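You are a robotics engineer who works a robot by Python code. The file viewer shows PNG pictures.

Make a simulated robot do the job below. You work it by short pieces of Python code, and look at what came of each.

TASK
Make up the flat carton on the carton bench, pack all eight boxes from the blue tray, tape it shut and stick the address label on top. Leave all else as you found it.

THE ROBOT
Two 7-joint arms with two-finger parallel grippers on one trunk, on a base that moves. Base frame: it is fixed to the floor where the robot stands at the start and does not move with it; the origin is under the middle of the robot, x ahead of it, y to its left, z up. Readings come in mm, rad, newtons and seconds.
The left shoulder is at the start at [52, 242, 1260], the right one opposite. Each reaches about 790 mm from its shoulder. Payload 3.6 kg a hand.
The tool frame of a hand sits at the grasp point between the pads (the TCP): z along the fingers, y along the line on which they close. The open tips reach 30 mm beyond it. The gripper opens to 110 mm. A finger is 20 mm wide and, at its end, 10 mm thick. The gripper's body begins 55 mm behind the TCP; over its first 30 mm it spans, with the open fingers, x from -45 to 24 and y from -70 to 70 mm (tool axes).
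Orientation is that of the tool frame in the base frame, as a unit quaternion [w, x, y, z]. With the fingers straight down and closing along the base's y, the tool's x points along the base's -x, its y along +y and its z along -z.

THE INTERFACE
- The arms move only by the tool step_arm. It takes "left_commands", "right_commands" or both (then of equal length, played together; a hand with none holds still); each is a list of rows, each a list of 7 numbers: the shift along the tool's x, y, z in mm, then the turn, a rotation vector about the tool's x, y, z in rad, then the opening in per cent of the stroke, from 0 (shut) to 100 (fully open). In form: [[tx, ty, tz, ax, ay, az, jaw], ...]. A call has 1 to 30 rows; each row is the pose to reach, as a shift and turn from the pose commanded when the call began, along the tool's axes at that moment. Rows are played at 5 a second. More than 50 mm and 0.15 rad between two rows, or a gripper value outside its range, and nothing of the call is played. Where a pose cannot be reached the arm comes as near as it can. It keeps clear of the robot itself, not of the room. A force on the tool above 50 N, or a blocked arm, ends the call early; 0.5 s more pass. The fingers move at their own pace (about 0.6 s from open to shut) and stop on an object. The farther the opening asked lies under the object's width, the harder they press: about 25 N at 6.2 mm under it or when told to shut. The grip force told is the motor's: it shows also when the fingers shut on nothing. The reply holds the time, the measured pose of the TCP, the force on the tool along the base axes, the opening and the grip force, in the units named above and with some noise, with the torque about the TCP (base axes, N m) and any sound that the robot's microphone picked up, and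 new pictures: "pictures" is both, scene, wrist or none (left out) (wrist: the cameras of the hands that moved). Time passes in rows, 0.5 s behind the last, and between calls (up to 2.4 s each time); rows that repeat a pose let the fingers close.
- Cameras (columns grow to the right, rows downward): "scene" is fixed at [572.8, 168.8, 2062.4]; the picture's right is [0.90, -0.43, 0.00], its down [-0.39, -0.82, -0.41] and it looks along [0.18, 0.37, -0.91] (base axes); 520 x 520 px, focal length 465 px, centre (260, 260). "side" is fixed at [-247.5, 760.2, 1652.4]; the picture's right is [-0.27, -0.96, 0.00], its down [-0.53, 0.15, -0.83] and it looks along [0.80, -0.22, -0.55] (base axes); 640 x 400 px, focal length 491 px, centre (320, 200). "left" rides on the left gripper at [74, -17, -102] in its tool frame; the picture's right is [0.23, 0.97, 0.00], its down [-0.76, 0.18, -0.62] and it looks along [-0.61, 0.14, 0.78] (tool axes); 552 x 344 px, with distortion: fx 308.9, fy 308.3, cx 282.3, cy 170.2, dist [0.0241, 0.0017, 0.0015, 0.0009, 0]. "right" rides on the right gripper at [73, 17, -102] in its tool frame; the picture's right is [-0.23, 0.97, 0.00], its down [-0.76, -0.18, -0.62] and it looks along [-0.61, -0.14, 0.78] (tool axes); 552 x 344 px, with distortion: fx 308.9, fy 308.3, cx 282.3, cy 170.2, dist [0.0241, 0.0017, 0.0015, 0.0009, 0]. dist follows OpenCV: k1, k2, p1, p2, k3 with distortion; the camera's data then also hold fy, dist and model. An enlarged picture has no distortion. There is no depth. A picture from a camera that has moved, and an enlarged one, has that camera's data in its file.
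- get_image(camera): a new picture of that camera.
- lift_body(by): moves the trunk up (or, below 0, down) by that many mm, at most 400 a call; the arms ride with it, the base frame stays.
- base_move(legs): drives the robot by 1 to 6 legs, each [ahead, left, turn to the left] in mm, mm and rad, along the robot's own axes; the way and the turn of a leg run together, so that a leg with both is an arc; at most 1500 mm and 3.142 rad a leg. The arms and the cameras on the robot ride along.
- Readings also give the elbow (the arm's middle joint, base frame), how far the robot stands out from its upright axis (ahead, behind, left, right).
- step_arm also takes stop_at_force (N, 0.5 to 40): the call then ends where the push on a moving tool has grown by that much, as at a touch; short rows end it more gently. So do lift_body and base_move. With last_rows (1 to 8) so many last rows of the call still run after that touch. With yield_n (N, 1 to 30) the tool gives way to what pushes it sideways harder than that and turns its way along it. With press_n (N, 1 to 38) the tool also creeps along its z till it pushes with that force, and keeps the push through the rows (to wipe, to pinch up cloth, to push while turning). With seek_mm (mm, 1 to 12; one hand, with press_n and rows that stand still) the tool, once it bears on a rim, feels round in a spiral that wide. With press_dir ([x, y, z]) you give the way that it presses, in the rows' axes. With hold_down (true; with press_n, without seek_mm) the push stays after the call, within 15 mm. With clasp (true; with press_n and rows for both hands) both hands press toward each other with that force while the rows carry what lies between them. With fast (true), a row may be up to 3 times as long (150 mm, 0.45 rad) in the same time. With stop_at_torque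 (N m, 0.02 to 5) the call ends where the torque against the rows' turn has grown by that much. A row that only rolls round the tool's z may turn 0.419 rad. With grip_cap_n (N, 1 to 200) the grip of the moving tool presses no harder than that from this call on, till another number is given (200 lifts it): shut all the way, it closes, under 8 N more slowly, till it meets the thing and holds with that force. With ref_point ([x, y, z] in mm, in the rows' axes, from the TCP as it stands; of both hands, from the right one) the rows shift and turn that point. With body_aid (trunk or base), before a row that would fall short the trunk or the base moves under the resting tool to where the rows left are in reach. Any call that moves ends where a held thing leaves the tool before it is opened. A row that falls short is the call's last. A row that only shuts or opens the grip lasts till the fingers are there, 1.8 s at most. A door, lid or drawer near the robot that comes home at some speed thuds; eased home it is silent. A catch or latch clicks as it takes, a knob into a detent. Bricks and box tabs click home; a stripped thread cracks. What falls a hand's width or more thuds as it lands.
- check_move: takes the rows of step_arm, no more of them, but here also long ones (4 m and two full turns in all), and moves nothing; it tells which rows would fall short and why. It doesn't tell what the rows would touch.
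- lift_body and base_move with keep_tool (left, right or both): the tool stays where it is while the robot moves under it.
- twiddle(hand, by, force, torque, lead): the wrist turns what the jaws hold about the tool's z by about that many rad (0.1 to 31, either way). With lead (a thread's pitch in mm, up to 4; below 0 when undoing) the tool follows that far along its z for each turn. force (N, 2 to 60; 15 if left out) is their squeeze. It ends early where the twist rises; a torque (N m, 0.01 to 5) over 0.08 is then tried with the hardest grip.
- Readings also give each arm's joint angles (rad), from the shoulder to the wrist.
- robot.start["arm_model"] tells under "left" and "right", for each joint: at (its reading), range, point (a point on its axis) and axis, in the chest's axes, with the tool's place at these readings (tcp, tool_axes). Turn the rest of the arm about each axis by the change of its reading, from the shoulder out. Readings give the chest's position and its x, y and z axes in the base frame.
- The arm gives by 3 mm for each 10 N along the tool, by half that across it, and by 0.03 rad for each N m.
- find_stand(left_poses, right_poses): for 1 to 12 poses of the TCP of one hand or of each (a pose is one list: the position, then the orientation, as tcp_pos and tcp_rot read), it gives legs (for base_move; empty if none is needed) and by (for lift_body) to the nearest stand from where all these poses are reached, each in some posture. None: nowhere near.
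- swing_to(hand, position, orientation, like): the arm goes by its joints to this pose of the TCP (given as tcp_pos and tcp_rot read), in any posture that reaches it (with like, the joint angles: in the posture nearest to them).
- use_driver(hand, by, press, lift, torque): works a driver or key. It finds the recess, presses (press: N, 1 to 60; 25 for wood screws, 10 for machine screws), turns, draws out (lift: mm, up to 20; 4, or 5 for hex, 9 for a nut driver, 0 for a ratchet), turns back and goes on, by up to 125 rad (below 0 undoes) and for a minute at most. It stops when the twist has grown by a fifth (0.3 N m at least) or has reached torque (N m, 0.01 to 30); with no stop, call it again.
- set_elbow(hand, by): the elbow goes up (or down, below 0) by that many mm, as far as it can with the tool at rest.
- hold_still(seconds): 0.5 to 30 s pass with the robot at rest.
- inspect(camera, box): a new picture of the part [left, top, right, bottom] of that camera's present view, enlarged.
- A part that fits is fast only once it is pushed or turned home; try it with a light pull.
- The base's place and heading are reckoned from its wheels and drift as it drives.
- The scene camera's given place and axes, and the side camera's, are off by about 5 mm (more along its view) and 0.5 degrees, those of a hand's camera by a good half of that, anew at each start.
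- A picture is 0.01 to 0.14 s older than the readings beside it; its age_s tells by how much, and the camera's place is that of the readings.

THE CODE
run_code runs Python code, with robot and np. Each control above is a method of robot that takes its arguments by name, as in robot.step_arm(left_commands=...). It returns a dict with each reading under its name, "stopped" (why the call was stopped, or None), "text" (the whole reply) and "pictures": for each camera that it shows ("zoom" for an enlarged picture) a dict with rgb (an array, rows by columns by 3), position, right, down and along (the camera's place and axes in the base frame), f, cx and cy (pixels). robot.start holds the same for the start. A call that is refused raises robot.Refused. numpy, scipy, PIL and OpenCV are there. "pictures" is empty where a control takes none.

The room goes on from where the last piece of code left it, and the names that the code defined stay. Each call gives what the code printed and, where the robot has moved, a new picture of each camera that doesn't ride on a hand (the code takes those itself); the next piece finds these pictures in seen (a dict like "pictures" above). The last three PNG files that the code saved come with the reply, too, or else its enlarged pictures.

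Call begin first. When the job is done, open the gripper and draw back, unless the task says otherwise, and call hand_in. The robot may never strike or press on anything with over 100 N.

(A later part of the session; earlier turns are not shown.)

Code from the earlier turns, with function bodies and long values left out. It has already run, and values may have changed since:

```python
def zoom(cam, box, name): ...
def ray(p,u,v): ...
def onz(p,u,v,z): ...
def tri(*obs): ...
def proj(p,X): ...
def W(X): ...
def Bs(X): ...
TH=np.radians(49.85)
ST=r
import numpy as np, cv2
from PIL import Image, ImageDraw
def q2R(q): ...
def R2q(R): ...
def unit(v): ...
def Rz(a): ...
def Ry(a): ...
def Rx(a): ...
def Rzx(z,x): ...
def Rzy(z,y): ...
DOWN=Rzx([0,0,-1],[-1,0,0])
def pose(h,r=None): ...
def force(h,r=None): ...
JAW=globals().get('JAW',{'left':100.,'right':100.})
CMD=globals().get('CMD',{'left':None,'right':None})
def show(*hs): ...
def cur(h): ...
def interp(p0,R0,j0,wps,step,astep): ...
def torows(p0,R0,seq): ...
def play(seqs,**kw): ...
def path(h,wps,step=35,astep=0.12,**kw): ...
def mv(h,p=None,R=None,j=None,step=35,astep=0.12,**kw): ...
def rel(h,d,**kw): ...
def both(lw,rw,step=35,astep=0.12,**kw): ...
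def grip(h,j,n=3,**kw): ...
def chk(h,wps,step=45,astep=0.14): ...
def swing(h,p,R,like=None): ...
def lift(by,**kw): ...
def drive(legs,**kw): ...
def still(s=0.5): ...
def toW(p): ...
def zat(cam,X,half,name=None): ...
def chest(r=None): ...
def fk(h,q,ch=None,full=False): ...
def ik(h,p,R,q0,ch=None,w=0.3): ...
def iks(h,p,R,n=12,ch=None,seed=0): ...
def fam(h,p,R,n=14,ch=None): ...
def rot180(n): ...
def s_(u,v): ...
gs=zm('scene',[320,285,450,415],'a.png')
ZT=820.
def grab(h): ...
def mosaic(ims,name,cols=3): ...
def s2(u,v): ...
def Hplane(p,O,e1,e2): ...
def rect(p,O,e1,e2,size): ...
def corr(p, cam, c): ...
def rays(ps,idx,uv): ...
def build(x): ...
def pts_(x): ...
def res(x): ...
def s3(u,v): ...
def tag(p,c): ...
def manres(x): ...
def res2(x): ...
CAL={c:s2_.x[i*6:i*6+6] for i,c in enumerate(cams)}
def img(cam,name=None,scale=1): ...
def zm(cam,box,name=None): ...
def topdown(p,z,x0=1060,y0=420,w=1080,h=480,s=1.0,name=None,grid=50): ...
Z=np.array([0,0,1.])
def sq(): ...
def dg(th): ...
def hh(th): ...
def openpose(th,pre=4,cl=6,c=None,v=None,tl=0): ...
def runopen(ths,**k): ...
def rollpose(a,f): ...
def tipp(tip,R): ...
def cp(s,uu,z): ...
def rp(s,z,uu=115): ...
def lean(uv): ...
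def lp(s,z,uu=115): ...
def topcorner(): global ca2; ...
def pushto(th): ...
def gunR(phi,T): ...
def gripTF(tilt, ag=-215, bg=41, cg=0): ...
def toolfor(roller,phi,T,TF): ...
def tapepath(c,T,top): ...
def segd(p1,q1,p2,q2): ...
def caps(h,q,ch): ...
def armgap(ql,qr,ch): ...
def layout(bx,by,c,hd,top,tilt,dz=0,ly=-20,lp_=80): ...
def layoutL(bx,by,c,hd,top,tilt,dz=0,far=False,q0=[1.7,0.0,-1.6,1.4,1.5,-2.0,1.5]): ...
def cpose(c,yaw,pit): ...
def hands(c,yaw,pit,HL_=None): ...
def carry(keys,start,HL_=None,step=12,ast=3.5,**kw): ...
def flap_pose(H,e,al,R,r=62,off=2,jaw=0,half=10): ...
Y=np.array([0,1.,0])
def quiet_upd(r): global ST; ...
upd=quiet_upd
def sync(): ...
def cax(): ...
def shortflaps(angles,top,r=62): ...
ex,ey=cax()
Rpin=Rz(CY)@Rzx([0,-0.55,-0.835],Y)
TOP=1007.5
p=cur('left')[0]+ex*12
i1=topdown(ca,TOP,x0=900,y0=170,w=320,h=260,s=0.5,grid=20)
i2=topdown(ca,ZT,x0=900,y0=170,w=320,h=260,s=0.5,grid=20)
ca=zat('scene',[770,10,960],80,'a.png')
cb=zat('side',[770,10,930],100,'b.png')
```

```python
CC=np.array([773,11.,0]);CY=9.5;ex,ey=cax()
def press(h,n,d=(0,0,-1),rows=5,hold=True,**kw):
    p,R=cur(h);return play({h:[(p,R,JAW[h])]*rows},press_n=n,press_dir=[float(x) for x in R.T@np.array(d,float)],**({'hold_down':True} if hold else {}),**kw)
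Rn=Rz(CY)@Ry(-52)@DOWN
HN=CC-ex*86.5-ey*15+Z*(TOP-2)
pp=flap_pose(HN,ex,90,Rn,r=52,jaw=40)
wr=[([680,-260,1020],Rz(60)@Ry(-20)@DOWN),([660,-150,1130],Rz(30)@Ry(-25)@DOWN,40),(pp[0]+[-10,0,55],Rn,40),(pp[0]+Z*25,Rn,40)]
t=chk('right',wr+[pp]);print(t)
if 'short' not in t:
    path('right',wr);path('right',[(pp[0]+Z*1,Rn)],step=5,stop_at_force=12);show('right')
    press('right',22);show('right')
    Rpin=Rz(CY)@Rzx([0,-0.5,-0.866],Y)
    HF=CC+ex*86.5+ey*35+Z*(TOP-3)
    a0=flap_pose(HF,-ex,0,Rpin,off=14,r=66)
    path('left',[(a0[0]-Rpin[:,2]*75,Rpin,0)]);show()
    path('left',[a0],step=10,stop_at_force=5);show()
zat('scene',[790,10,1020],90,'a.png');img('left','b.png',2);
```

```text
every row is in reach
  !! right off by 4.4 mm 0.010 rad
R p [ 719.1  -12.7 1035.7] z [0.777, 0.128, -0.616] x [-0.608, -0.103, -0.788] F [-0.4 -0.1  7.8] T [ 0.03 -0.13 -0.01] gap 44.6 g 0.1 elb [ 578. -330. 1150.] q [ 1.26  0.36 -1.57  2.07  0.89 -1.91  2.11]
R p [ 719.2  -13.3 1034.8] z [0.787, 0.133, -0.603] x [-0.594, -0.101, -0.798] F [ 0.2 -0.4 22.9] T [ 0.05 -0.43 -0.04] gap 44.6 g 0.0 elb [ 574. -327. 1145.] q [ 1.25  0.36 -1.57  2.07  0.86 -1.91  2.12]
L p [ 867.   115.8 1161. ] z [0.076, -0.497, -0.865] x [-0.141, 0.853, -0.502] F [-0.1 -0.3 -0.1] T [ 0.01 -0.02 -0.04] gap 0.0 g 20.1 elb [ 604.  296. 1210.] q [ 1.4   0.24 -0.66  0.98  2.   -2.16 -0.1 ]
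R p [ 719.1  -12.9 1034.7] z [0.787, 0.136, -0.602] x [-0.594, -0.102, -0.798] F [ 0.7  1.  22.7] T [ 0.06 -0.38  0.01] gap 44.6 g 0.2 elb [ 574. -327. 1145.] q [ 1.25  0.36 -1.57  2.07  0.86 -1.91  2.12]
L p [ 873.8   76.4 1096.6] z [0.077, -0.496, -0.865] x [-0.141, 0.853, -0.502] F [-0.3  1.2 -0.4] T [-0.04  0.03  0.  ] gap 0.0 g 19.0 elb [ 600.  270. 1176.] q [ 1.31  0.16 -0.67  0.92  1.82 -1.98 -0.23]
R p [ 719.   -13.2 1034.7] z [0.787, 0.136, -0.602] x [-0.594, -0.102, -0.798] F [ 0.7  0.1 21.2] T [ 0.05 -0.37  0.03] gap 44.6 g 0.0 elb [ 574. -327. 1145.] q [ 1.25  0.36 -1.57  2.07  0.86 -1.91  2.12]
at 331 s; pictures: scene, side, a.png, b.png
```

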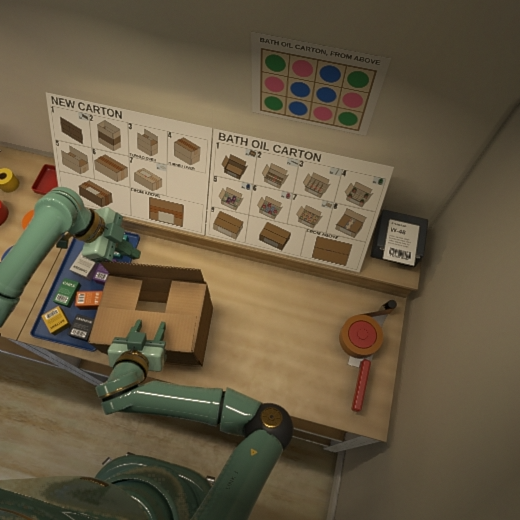

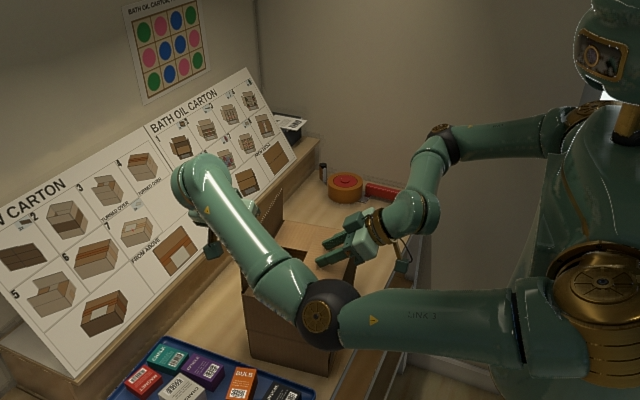

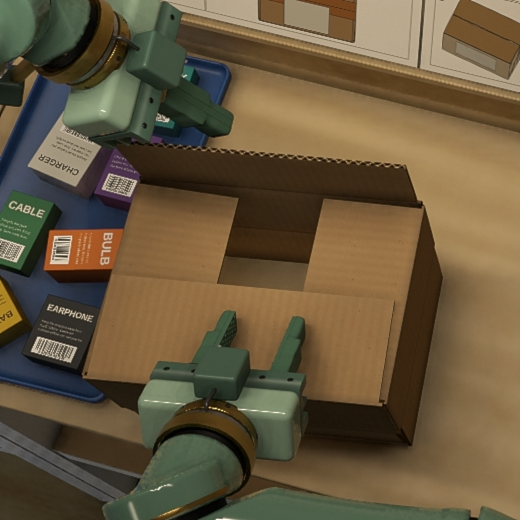

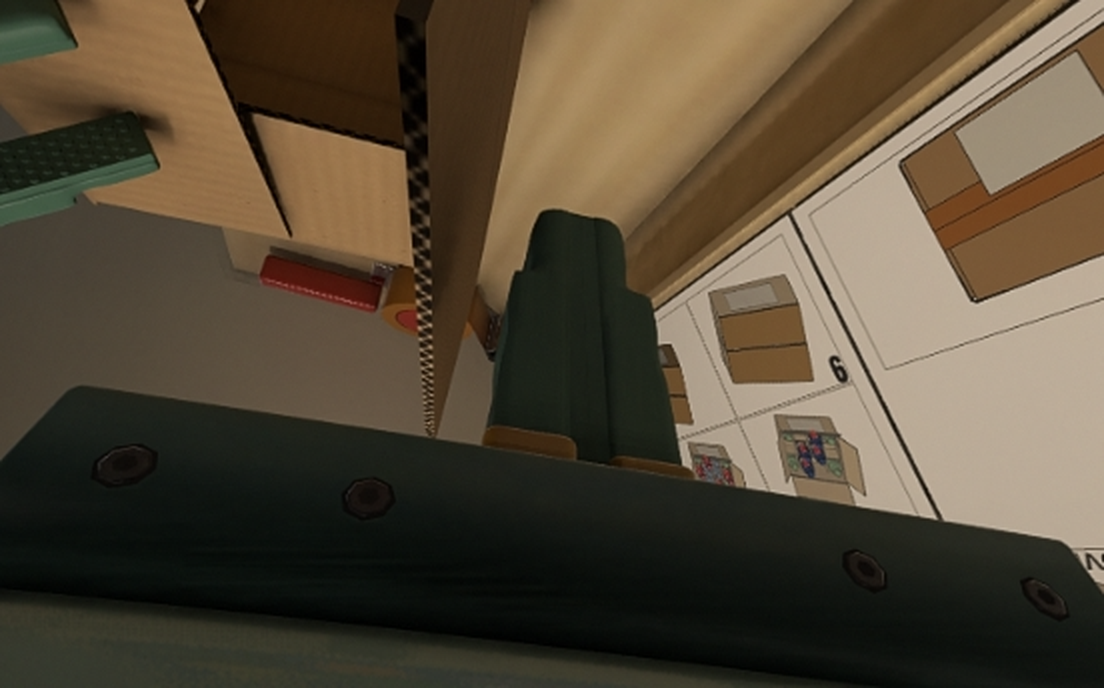

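```python
for a in [0,10,20,30,40,50,60,70,80,86]:
    r=path('left',[flap_pose(HF,-ex,a,Rpin,r=66)],step=4,stop_at_force=8)
    print(a,force('left').round(1),force('right').round(1))
    if r['stopped'] or np.linalg.norm(force('left'))>14: break
zat('scene',[790,10,1020],90,'a.png');img('left','b.png',2);img('right','c.png',2);
```

```text
0 [0.  0.3 0.3] [-0.5  0.6 22.5]
10 [0.8 0.3 0.8] [-1.3 -0.5 21.5]
20 [ 0.7  0.1 -0.3] [ 0.2  0.1 20.2]
30 [2.7 0.5 0.9] [-0.8  0.6 22.5]
40 [4.3 0.8 5.4] [-0.6 -0.9 22.9]
  !! left off by 5.0 mm 0.008 rad
50 [2.5 0.5 9.4] [ 0.4  0.2 21.7]
  !! left off by 4.2 mm 0.010 rad
60 [ 0.7 -0.2 10.6] [ 0.8 -0.2 21.4]
70 [-2.   0.5  8.4] [-0.  -0.6 21.3]
80 [-2.7 -0.6  7.2] [-1.1  0.7 21.5]
86 [-2.8  0.   6.4] [-1.   0.3 21. ]
at 342 s; pictures: scene, side, a.png, b.png, c.png
```

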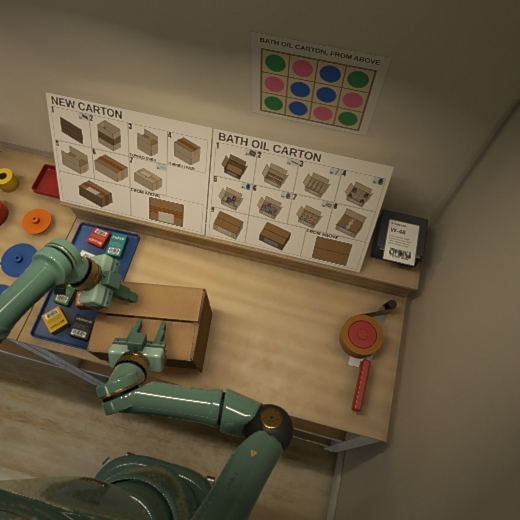

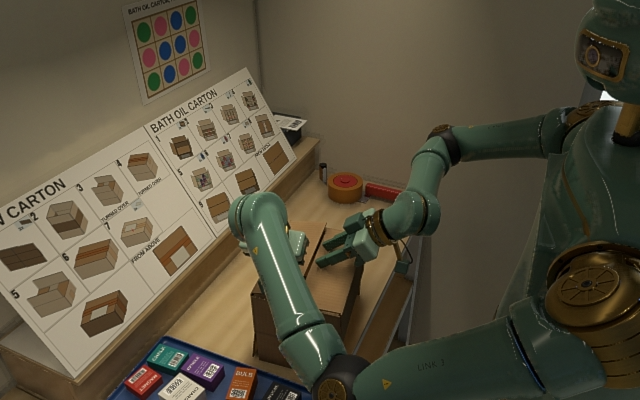

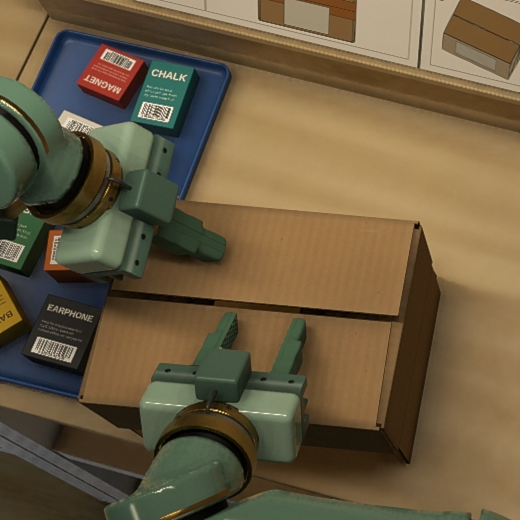

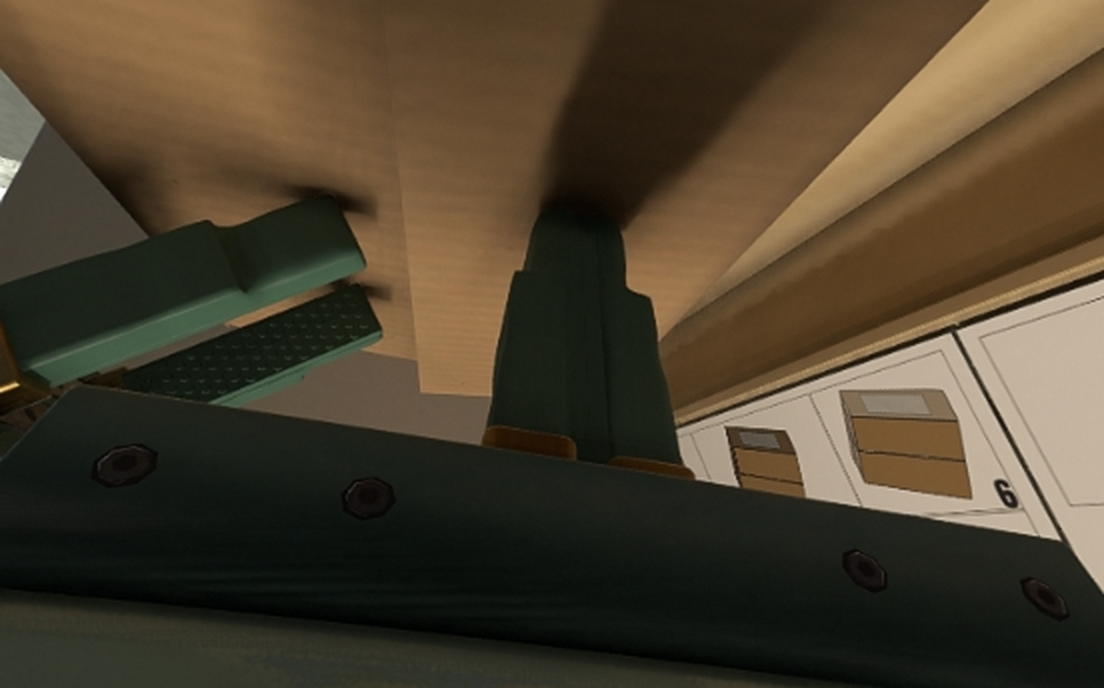

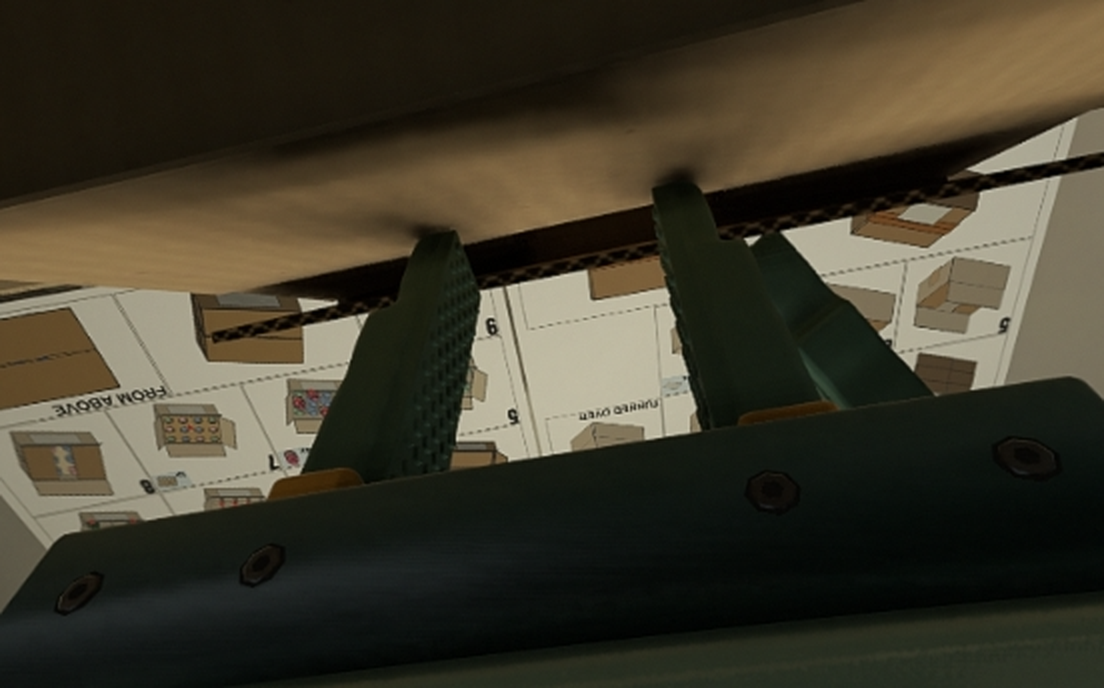

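```python
rel('left',[0,0,-7],step=3,stop_at_force=10);press('left',16);show()
ca=zat('scene',[790,10,1020],90,'c.png')
pl0,Rl0=cur('left');pr0,Rr0=cur('right')
seqL=[(pl0+ex*k*4,Rl0,0) for k in range(1,6)]
seqR=[(pr0+ex*k*4-Z*5,Rr0,40) for k in range(1,6)]
CMD['left']=None;CMD['right']=None
r=play({'left':seqL,'right':[(p+Z*5,R,j) for p,R,j in seqR]});show()
zat('scene',[790,10,1020],90,'a.png');
```

```text
L p [ 785.    64.  1037.8] z [0.083, -0.502, -0.861] x [-0.142, 0.849, -0.508] F [-2.5  0.3 15.6] T [-0.09  0.06  0.  ] gap 0.0 g 20.0 elb [ 551.  317. 1094.] q [ 1.    0.32 -0.71  1.49  1.78 -1.93  0.01]
R p [ 717.5  -15.3 1030.7] z [0.787, 0.133, -0.603] x [-0.594, -0.101, -0.798] F [ 0.2 -1.2 20.2] T [ 0.06 -0.37  0.03] gap 44.6 g 0.1 elb [ 578. -328. 1143.] q [ 1.25  0.37 -1.57  2.07  0.85 -1.9   2.11]
L p [ 805.7   67.  1038.1] z [0.083, -0.502, -0.861] x [-0.14, 0.85, -0.508] F [-2.8  0.9 18. ] T [-0.09  0.04 -0.08] gap 0.0 g 19.7 elb [ 563.  308. 1103.] q [ 1.04  0.29 -0.7   1.38  1.77 -1.93 -0.06]
R p [ 737.1  -11.7 1034.2] z [0.79, 0.136, -0.598] x [-0.59, -0.1, -0.801] F [ 0.7  0.4 25.1] T [ 0.08 -0.47 -0.02] gap 44.6 g 0.1 elb [ 582. -326. 1148.] q [ 1.27  0.36 -1.56  2.    0.83 -1.82  2.06]
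at 346 s; pictures: scene, side, c.png, a.png
```

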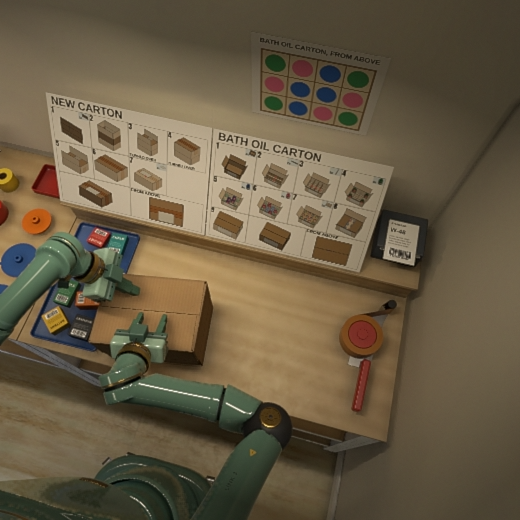

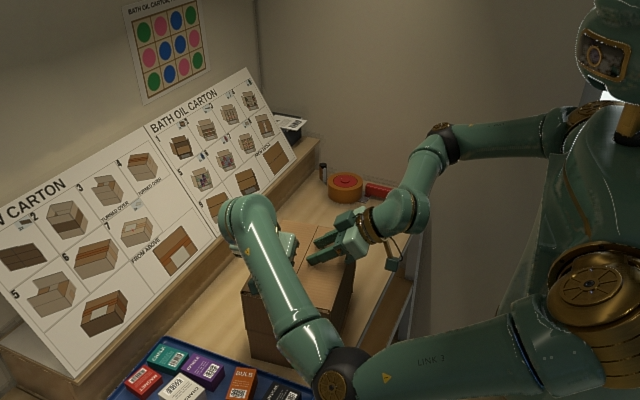

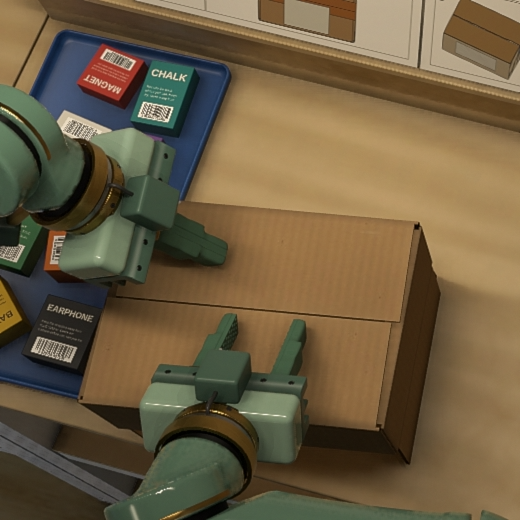

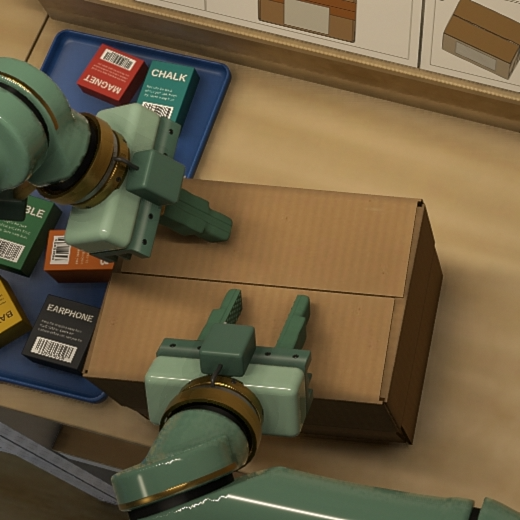

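```python
both([(cur('left')[0]+ey*4,None)],[(cur('right')[0]-ey*4,None)],step=1.5);still(1);show()
zat('scene',[790,10,1020],90,'c.png')
both([(cur('left')[0]+Z*40+ex*5,None),([800,300,1170],None)],[(cur('right')[0]+Z*40-ex*5,None),(cur('right')[0]+Z*90-ex*30,Rz(CY)@Ry(-35)@DOWN),([700,-280,1130],Rz(10)@Ry(-15)@DOWN)],step=15);sync()
ca=zat('scene',[770,10,980],75,'a.png');cb=zat('side',[770,10,950],95,'b.png')
```

```text
!! left off by 4.2 mm 0.008 rad
L p [ 805.5   67.3 1038. ] z [0.089, -0.509, -0.856] x [-0.14, 0.845, -0.516] F [ 0.2 -6.3 18.5] T [-0.31 -0.03  0.01] gap 0.0 g 18.8 elb [ 564.  311. 1102.] q [ 1.03  0.29 -0.69  1.38  1.77 -1.92 -0.07]
R p [ 736.   -15.8 1033.5] z [0.79, 0.136, -0.598] x [-0.59, -0.1, -0.801] F [-0.4  0.2 26.9] T [ 0.05 -0.47 -0.01] gap 44.6 g 0.0 elb [ 578. -331. 1151.] q [ 1.27  0.37 -1.56  2.    0.83 -1.82  2.05]
  !! left off by 5.9 mm 0.011 rad
  !! right off by 8.5 mm 0.021 rad
at 354 s; pictures: scene, side, c.png, a.png, b.png
```

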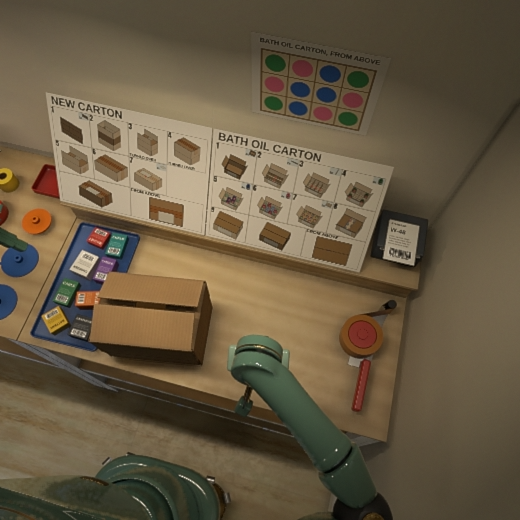

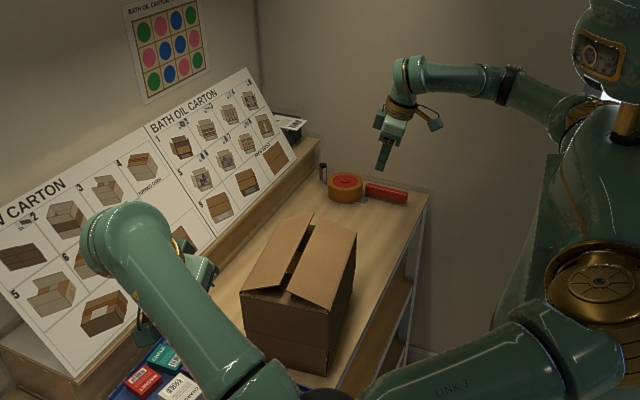

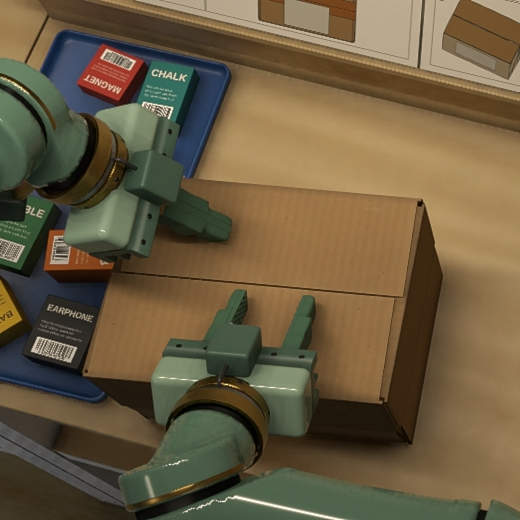

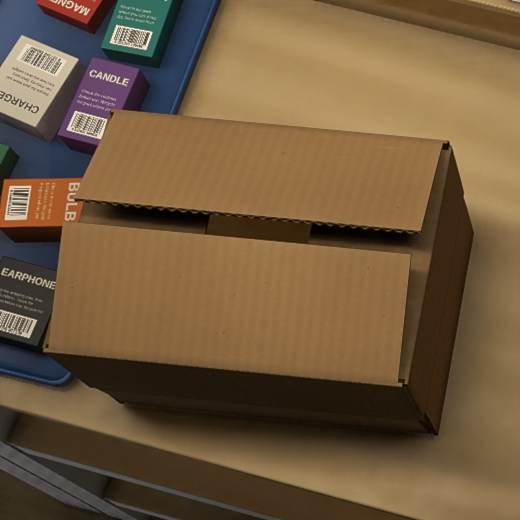

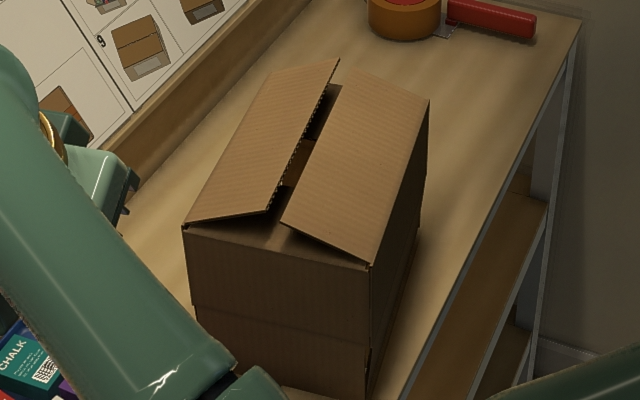

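```python
RG=Ry(-40)@DOWN
pg=np.array([777,-531,852.5])
for p in ([700,-400,1030],pg-RG[:,2]*110,pg):
    q,e=ik('right',np.array(p,float),RG,np.array(ST['right_joint angles']));print(q,round(e,1),fk('right',q,None,True)[2][3].round(0))
t=chk('right',[([700,-400,1030],RG),(pg-RG[:,2]*110,RG),(pg,RG)]);print(t)
path('right',[([720,-380,1030],Ry(-30)@DOWN,60)]);show('right');print(ST['stands out'])
h1=img('right','a.png',2)
```

```text
[ 1.16  1.51 -1.38  2.18  1.07 -1.    1.23] 0.0 [ 344. -555. 1246.]
[ 0.96  1.51 -1.44  1.7   1.15 -0.42  0.65] 0.0 [ 340. -555. 1236.]
[ 0.81  1.14 -1.26  1.21  1.38 -0.37  0.26] 0.0 [ 411. -517. 1153.]
every row is in reach
R p [ 719.  -378.6 1031. ] z [0.496, -0.002, -0.869] x [-0.869, 0.0, -0.496] F [ 0.1  0.1 -1. ] T [-0.01  0.02 -0.04] gap 66.5 g 0.0 elb [ 388. -542. 1218.] q [ 1.03  1.34 -1.09  2.07  1.4  -1.34  1.17]
[607.0, 303.0, 517.0, 609.0]
at 355 s; pictures: scene, side, a.png
```

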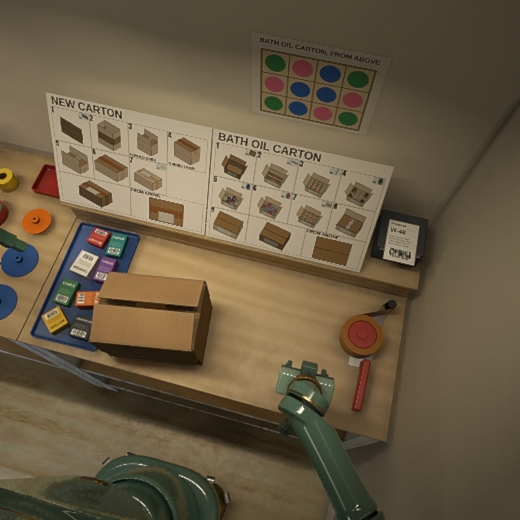

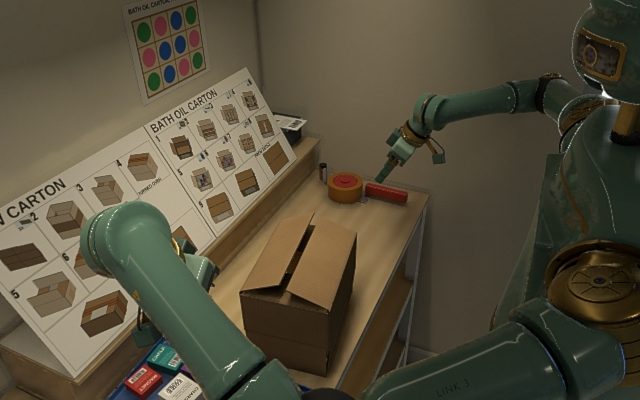

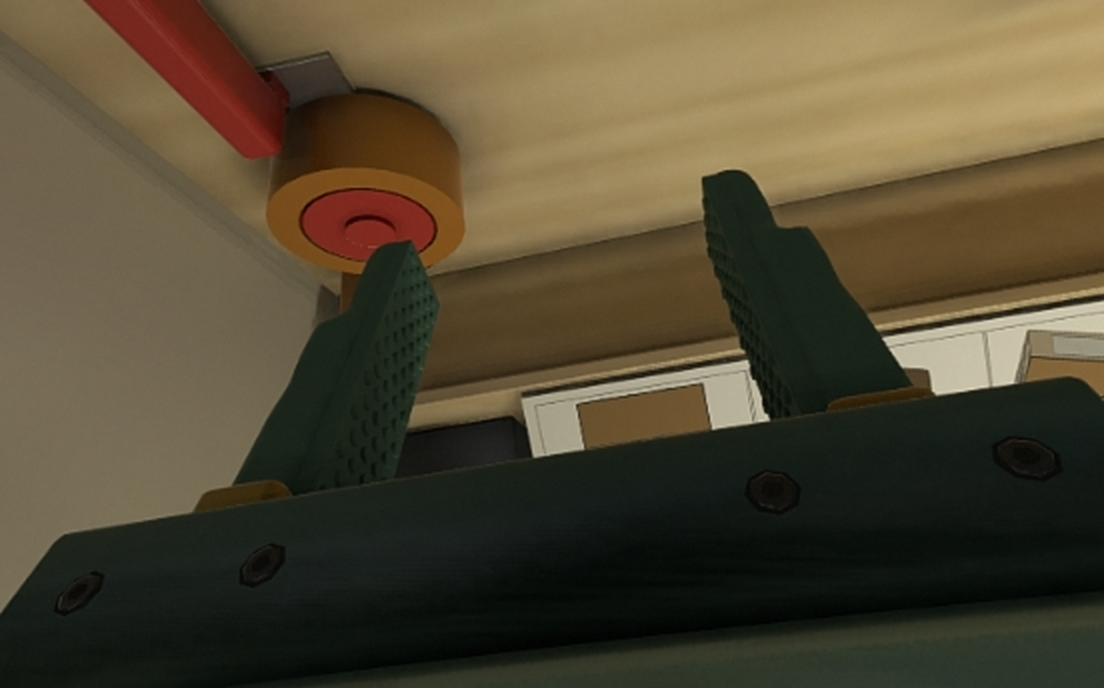

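```python
def basepos(): return W([*ST['robot x, y, heading'][:2],0])[:2].round(1),round(np.degrees(ST['robot x, y, heading'][2]-TH),2)
drive([[0,55,0]]);print(basepos())
path('right',[([715,-450,990],Ry(-35)@DOWN,60)]);show('right');print(ST['stands out'])
path('right',[(pg-RG[:,2]*110,RG,60)]);show('right');print(ST['stands out'])
h2=img('right','a.png',2)
i1=topdown(gs2:=corr(gs,0,CAL['scene']),866,x0=1030,y0=-430,w=200,h=360,s=0.5,grid=20);Image.fromarray(i1).save('b.png')
```

```text
(array([249. ,  54.5]), np.float64(-0.23))
R p [ 714.3 -449.7  990.4] z [0.569, 0.004, -0.822] x [-0.822, -0.003, -0.569] F [0.1 0.8 0.5] T [ 0.01 -0.02  0.02] gap 66.5 g 0.1 elb [ 337. -500. 1244.] q [ 0.86  1.53 -1.12  1.81  1.39 -0.78  0.65]
[607.0, 303.0, 517.0, 611.0]
R p [ 705.5 -530.3  937.6] z [0.642, -0.001, -0.767] x [-0.767, -0.002, -0.642] F [ 1.3 -0.2 -0.4] T [ 0.01 -0.01 -0.03] gap 66.5 g 0.0 elb [ 335. -499. 1235.] q [ 0.74  1.51 -1.19  1.51  1.67 -0.39  0.07]
[607.0, 303.0, 517.0, 639.0]
at 359 s; pictures: scene, side, a.png, b.png
```

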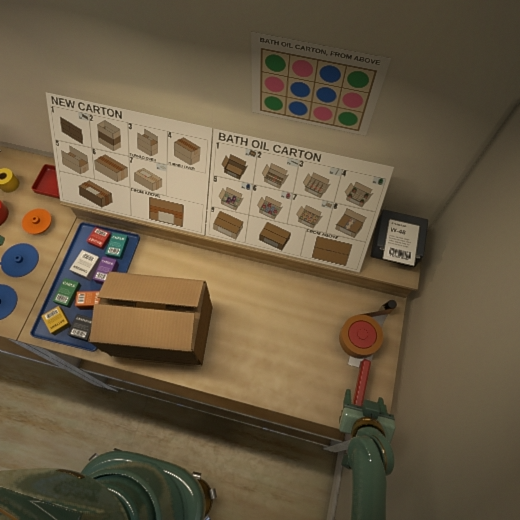

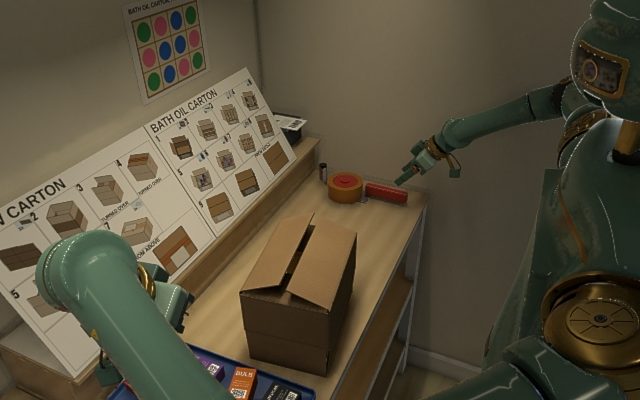

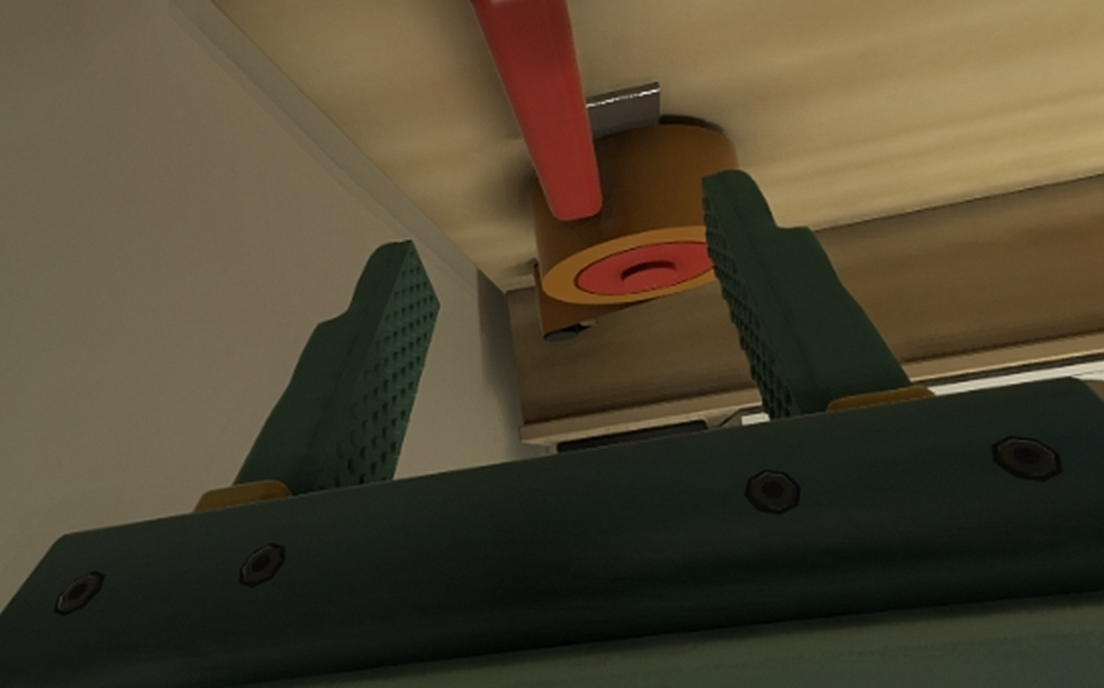

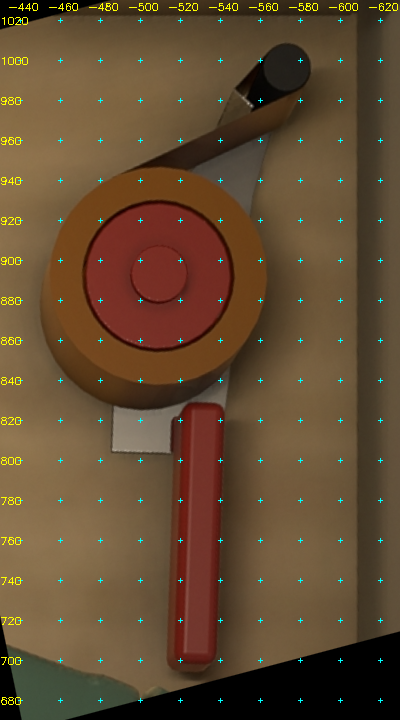

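```python
print(tri((h2,577/2,219/2),(gs2,186,297)),tri((h2,659/2,84/2),(gs2,111.5,317)),tri((h2,649/2,270/2),(gs2,171,196)))
GH=-1.3
RG=Rz(GH)@Ry(-40)@DOWN;pg=np.array([785,-530.3,853.])
r=path('right',[(pg-RG[:,2]*40,RG,45),(pg,RG,45)],step=10,stop_at_force=6);show('right')
img('right','a.png',2)
grip('right',0,5);still(0.5);show('right')
HOME=pose('right')
rel('right',[0,0,25],step=5);still(1);show('right')
img('right','b.png',2);zat('side',[850,-530,870],45,'c.png');
```

```text
(array([ 830.11, -533.53,  864.34]), [3.1, 3.1]) (array([ 816.35, -492.95,  820.31]), [0.9, 0.9]) (array([ 890.56, -509.12,  873.99]), [0.7, 0.7])
R p [ 785.3 -529.8  854.5] z [0.637, -0.015, -0.771] x [-0.77, 0.017, -0.637] F [ 0.7 -0.2  0.8] T [-0.02 -0.01 -0.02] gap 49.3 g 0.0 elb [ 425. -452. 1142.] q [ 0.8   1.08 -1.14  0.95  1.86 -0.46 -0.27]
R p [ 785.1 -531.5  854.9] z [0.646, -0.011, -0.763] x [-0.763, 0.017, -0.646] F [ 1.5 -0.7  1.4] T [-0.03  0.19 -0.04] gap 21.8 g 25.3 elb [ 422. -453. 1143.] q [ 0.79  1.08 -1.13  0.95  1.87 -0.45 -0.29]
R p [ 784.4 -530.7  878.6] z [0.64, -0.012, -0.768] x [-0.768, 0.017, -0.64] F [-0.2 -0.3 -3.9] T [-0.08  0.35  0.02] gap 21.8 g 25.1 elb [ 412. -462. 1159.] q [ 0.84  1.14 -1.17  1.04  1.79 -0.49 -0.15]
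at 369 s; pictures: scene, side, a.png, b.png, c.png
```

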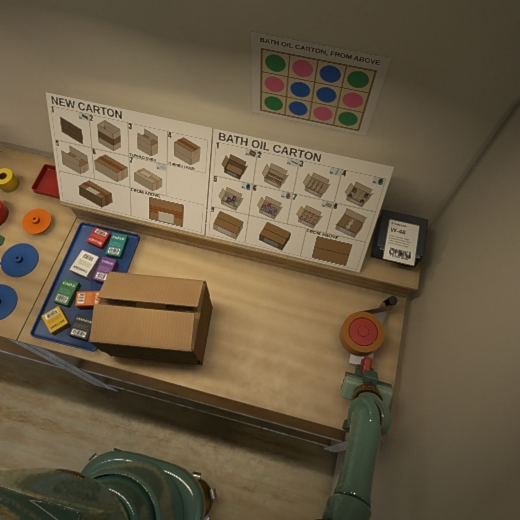

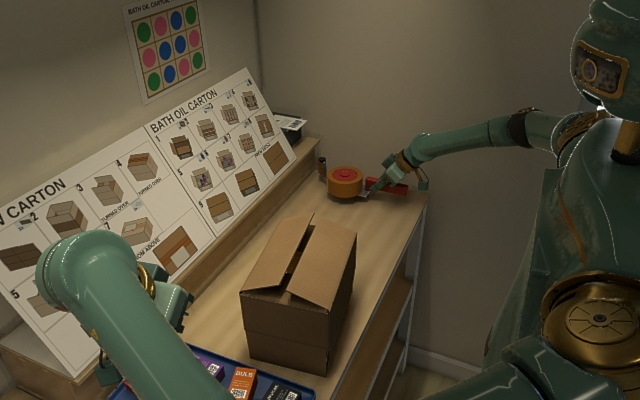

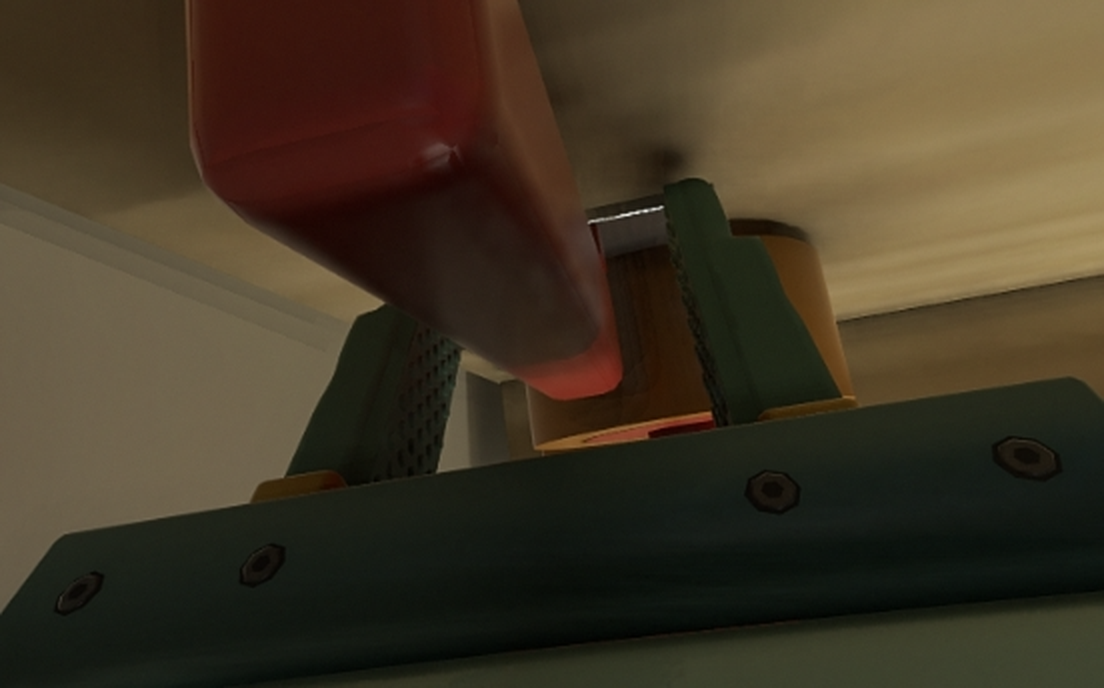

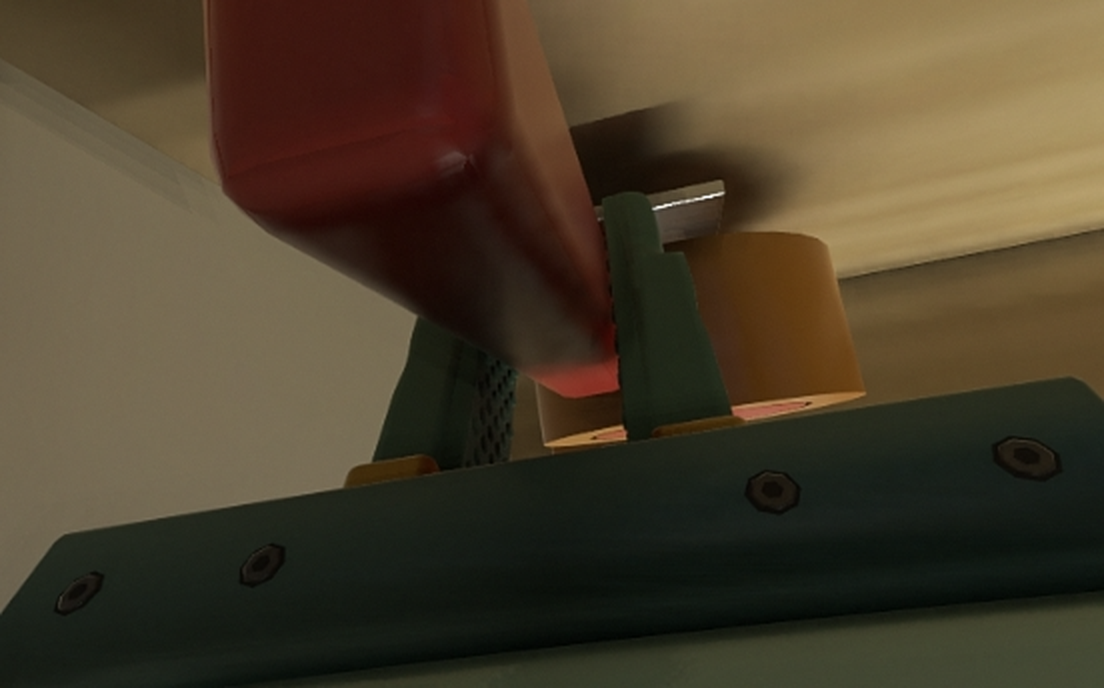

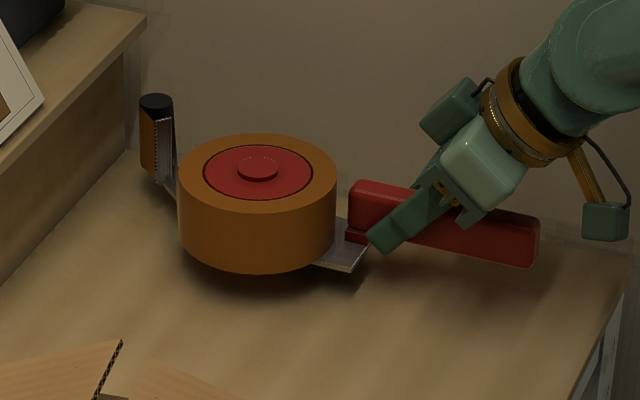

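```python
RELAY=np.array([715,-275,854.9]);RH=-50
RGr=Rz(RH)@Ry(-40)@DOWN
wps=[([760,-480,890],RG),([735,-370,890],Rz(-20)@Ry(-40)@DOWN),(RELAY+Z*25,RGr)]
t=chk('right',wps+[(RELAY,RGr)]);print(t)
if 'short' not in t:
    path('right',wps,step=20,astep=0.07);show('right')
    r=mv('right',RELAY-Z*4,step=3,stop_at_force=5);still(0.5);show('right')
zat('side',[780,-330,870],70,'a.png');img('right','b.png',2);
```

```text
every row is in reach
R p [ 715.4 -274.8  881.5] z [0.411, -0.49, -0.769] x [-0.492, 0.591, -0.639] F [ 0.4 -0.3 -3.5] T [0.21 0.32 0.03] gap 21.8 g 24.4 elb [ 436. -390. 1062.] q [ 0.62  0.77 -1.    1.85  0.85 -2.02  2.42]
STOPPED stopped in row 10 (right hand): the force on the tool changed by as much as was asked; the commanded pose now lies on the row's line, as far along as the tool got
R p [ 714.4 -273.2  855.3] z [0.415, -0.495, -0.763] x [-0.488, 0.587, -0.646] F [-1.5 -0.4 -0.5] T [0.17 0.29 0.01] gap 21.8 g 25.4 elb [ 436. -381. 1056.] q [ 0.6   0.74 -1.04  1.77  0.76 -1.93  2.41]
at 376 s; pictures: scene, side, a.png, b.png
```

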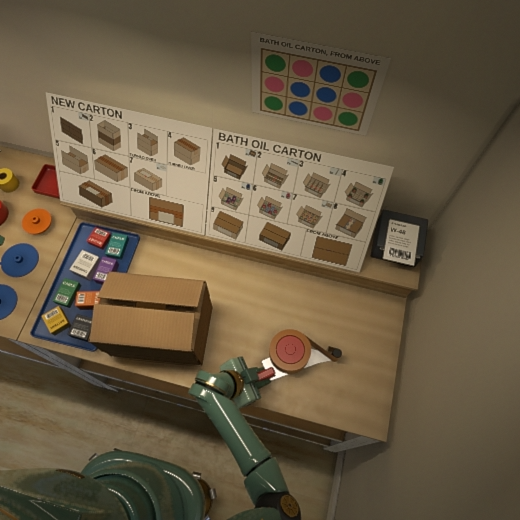

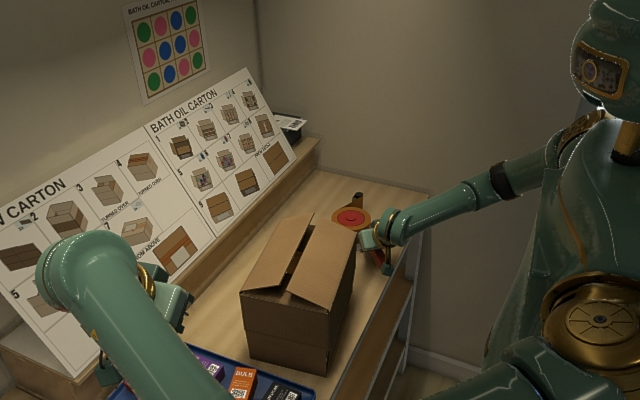

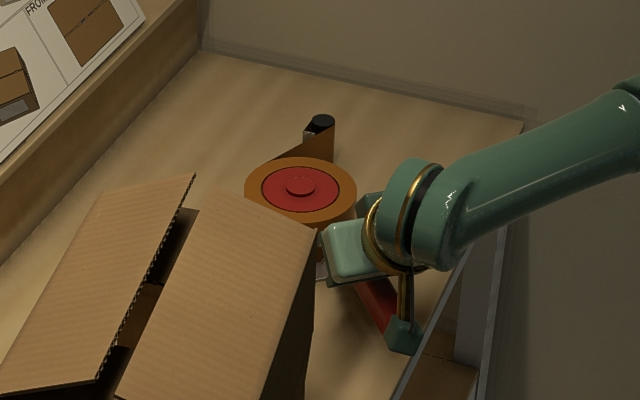

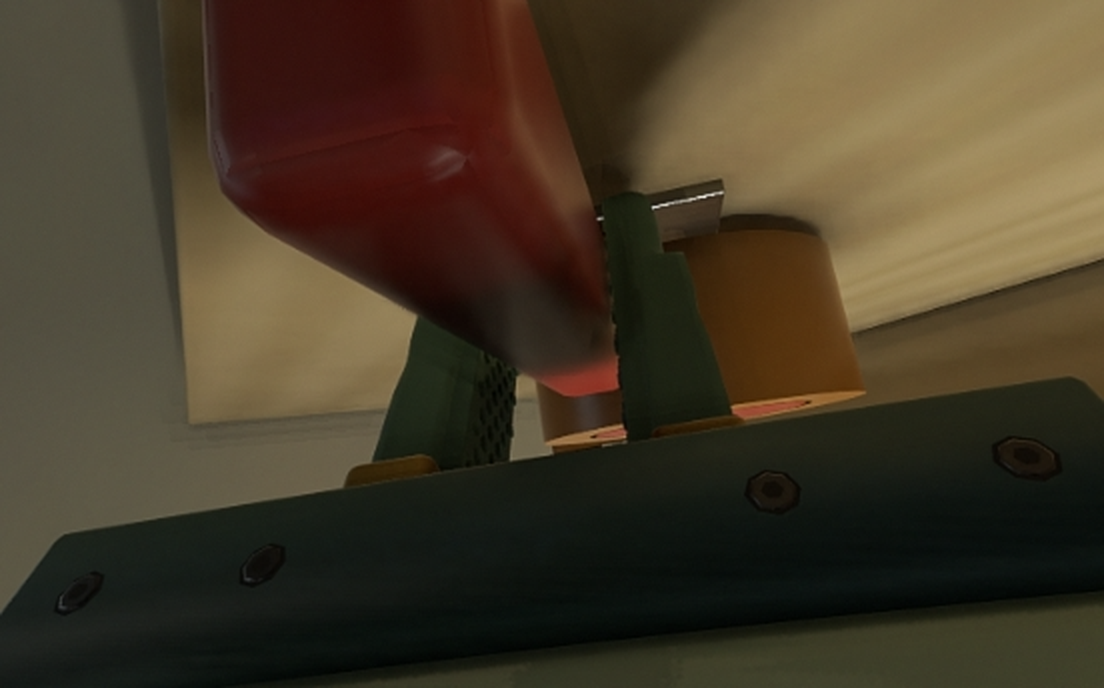

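```python
PLACED=pose('right')
grip('right',50,4)
path('right',[(cur('right')[0]-RGr[:,2]*30+Z*15,None),(cur('right')[0]+[-25,10,100],None)],step=15)
gz=zat('scene',[770,-330,870],45,'a.png')
wps=[([660,-330,990],Rz(-10)@Ry(-45)@DOWN),([590,-400,930],Ry(-60)@DOWN)]
print(chk('right',wps));path('right',wps);show('right');print(ST['stands out'])
r=upd(robot.set_elbow(hand='right',by=-150));sync();show('right');print(ST['stands out'])
gz=zat('scene',[770,-330,870],55,'a.png')
```

```text
every row is in reach
R p [ 590.7 -402.6  929.2] z [0.862, 0.009, -0.507] x [-0.507, -0.003, -0.862] F [-0.  -0.4  0.3] T [0.   0.01 0.01] gap 55.0 g 0.1 elb [ 309. -505. 1271.] q [ 0.22  1.68 -1.24  2.12 -0.74 -0.85  2.66]
[607.0, 303.0, 517.0, 619.0]
  >> right hand out of reach, approached as far as the arm can: row 1
R p [ 591.2 -402.4  929. ] z [0.862, 0.005, -0.506] x [-0.506, -0.003, -0.862] F [-0.5 -0.6  0.2] T [-0.03  0.02  0.01] gap 55.0 g 0.1 elb [ 266. -501. 1245.] q [ 1.44  1.74 -2.34  2.14 -0.73 -0.67  2.42]
[607.0, 303.0, 518.0, 620.0]
at 385 s; pictures: scene, side, a.png
```

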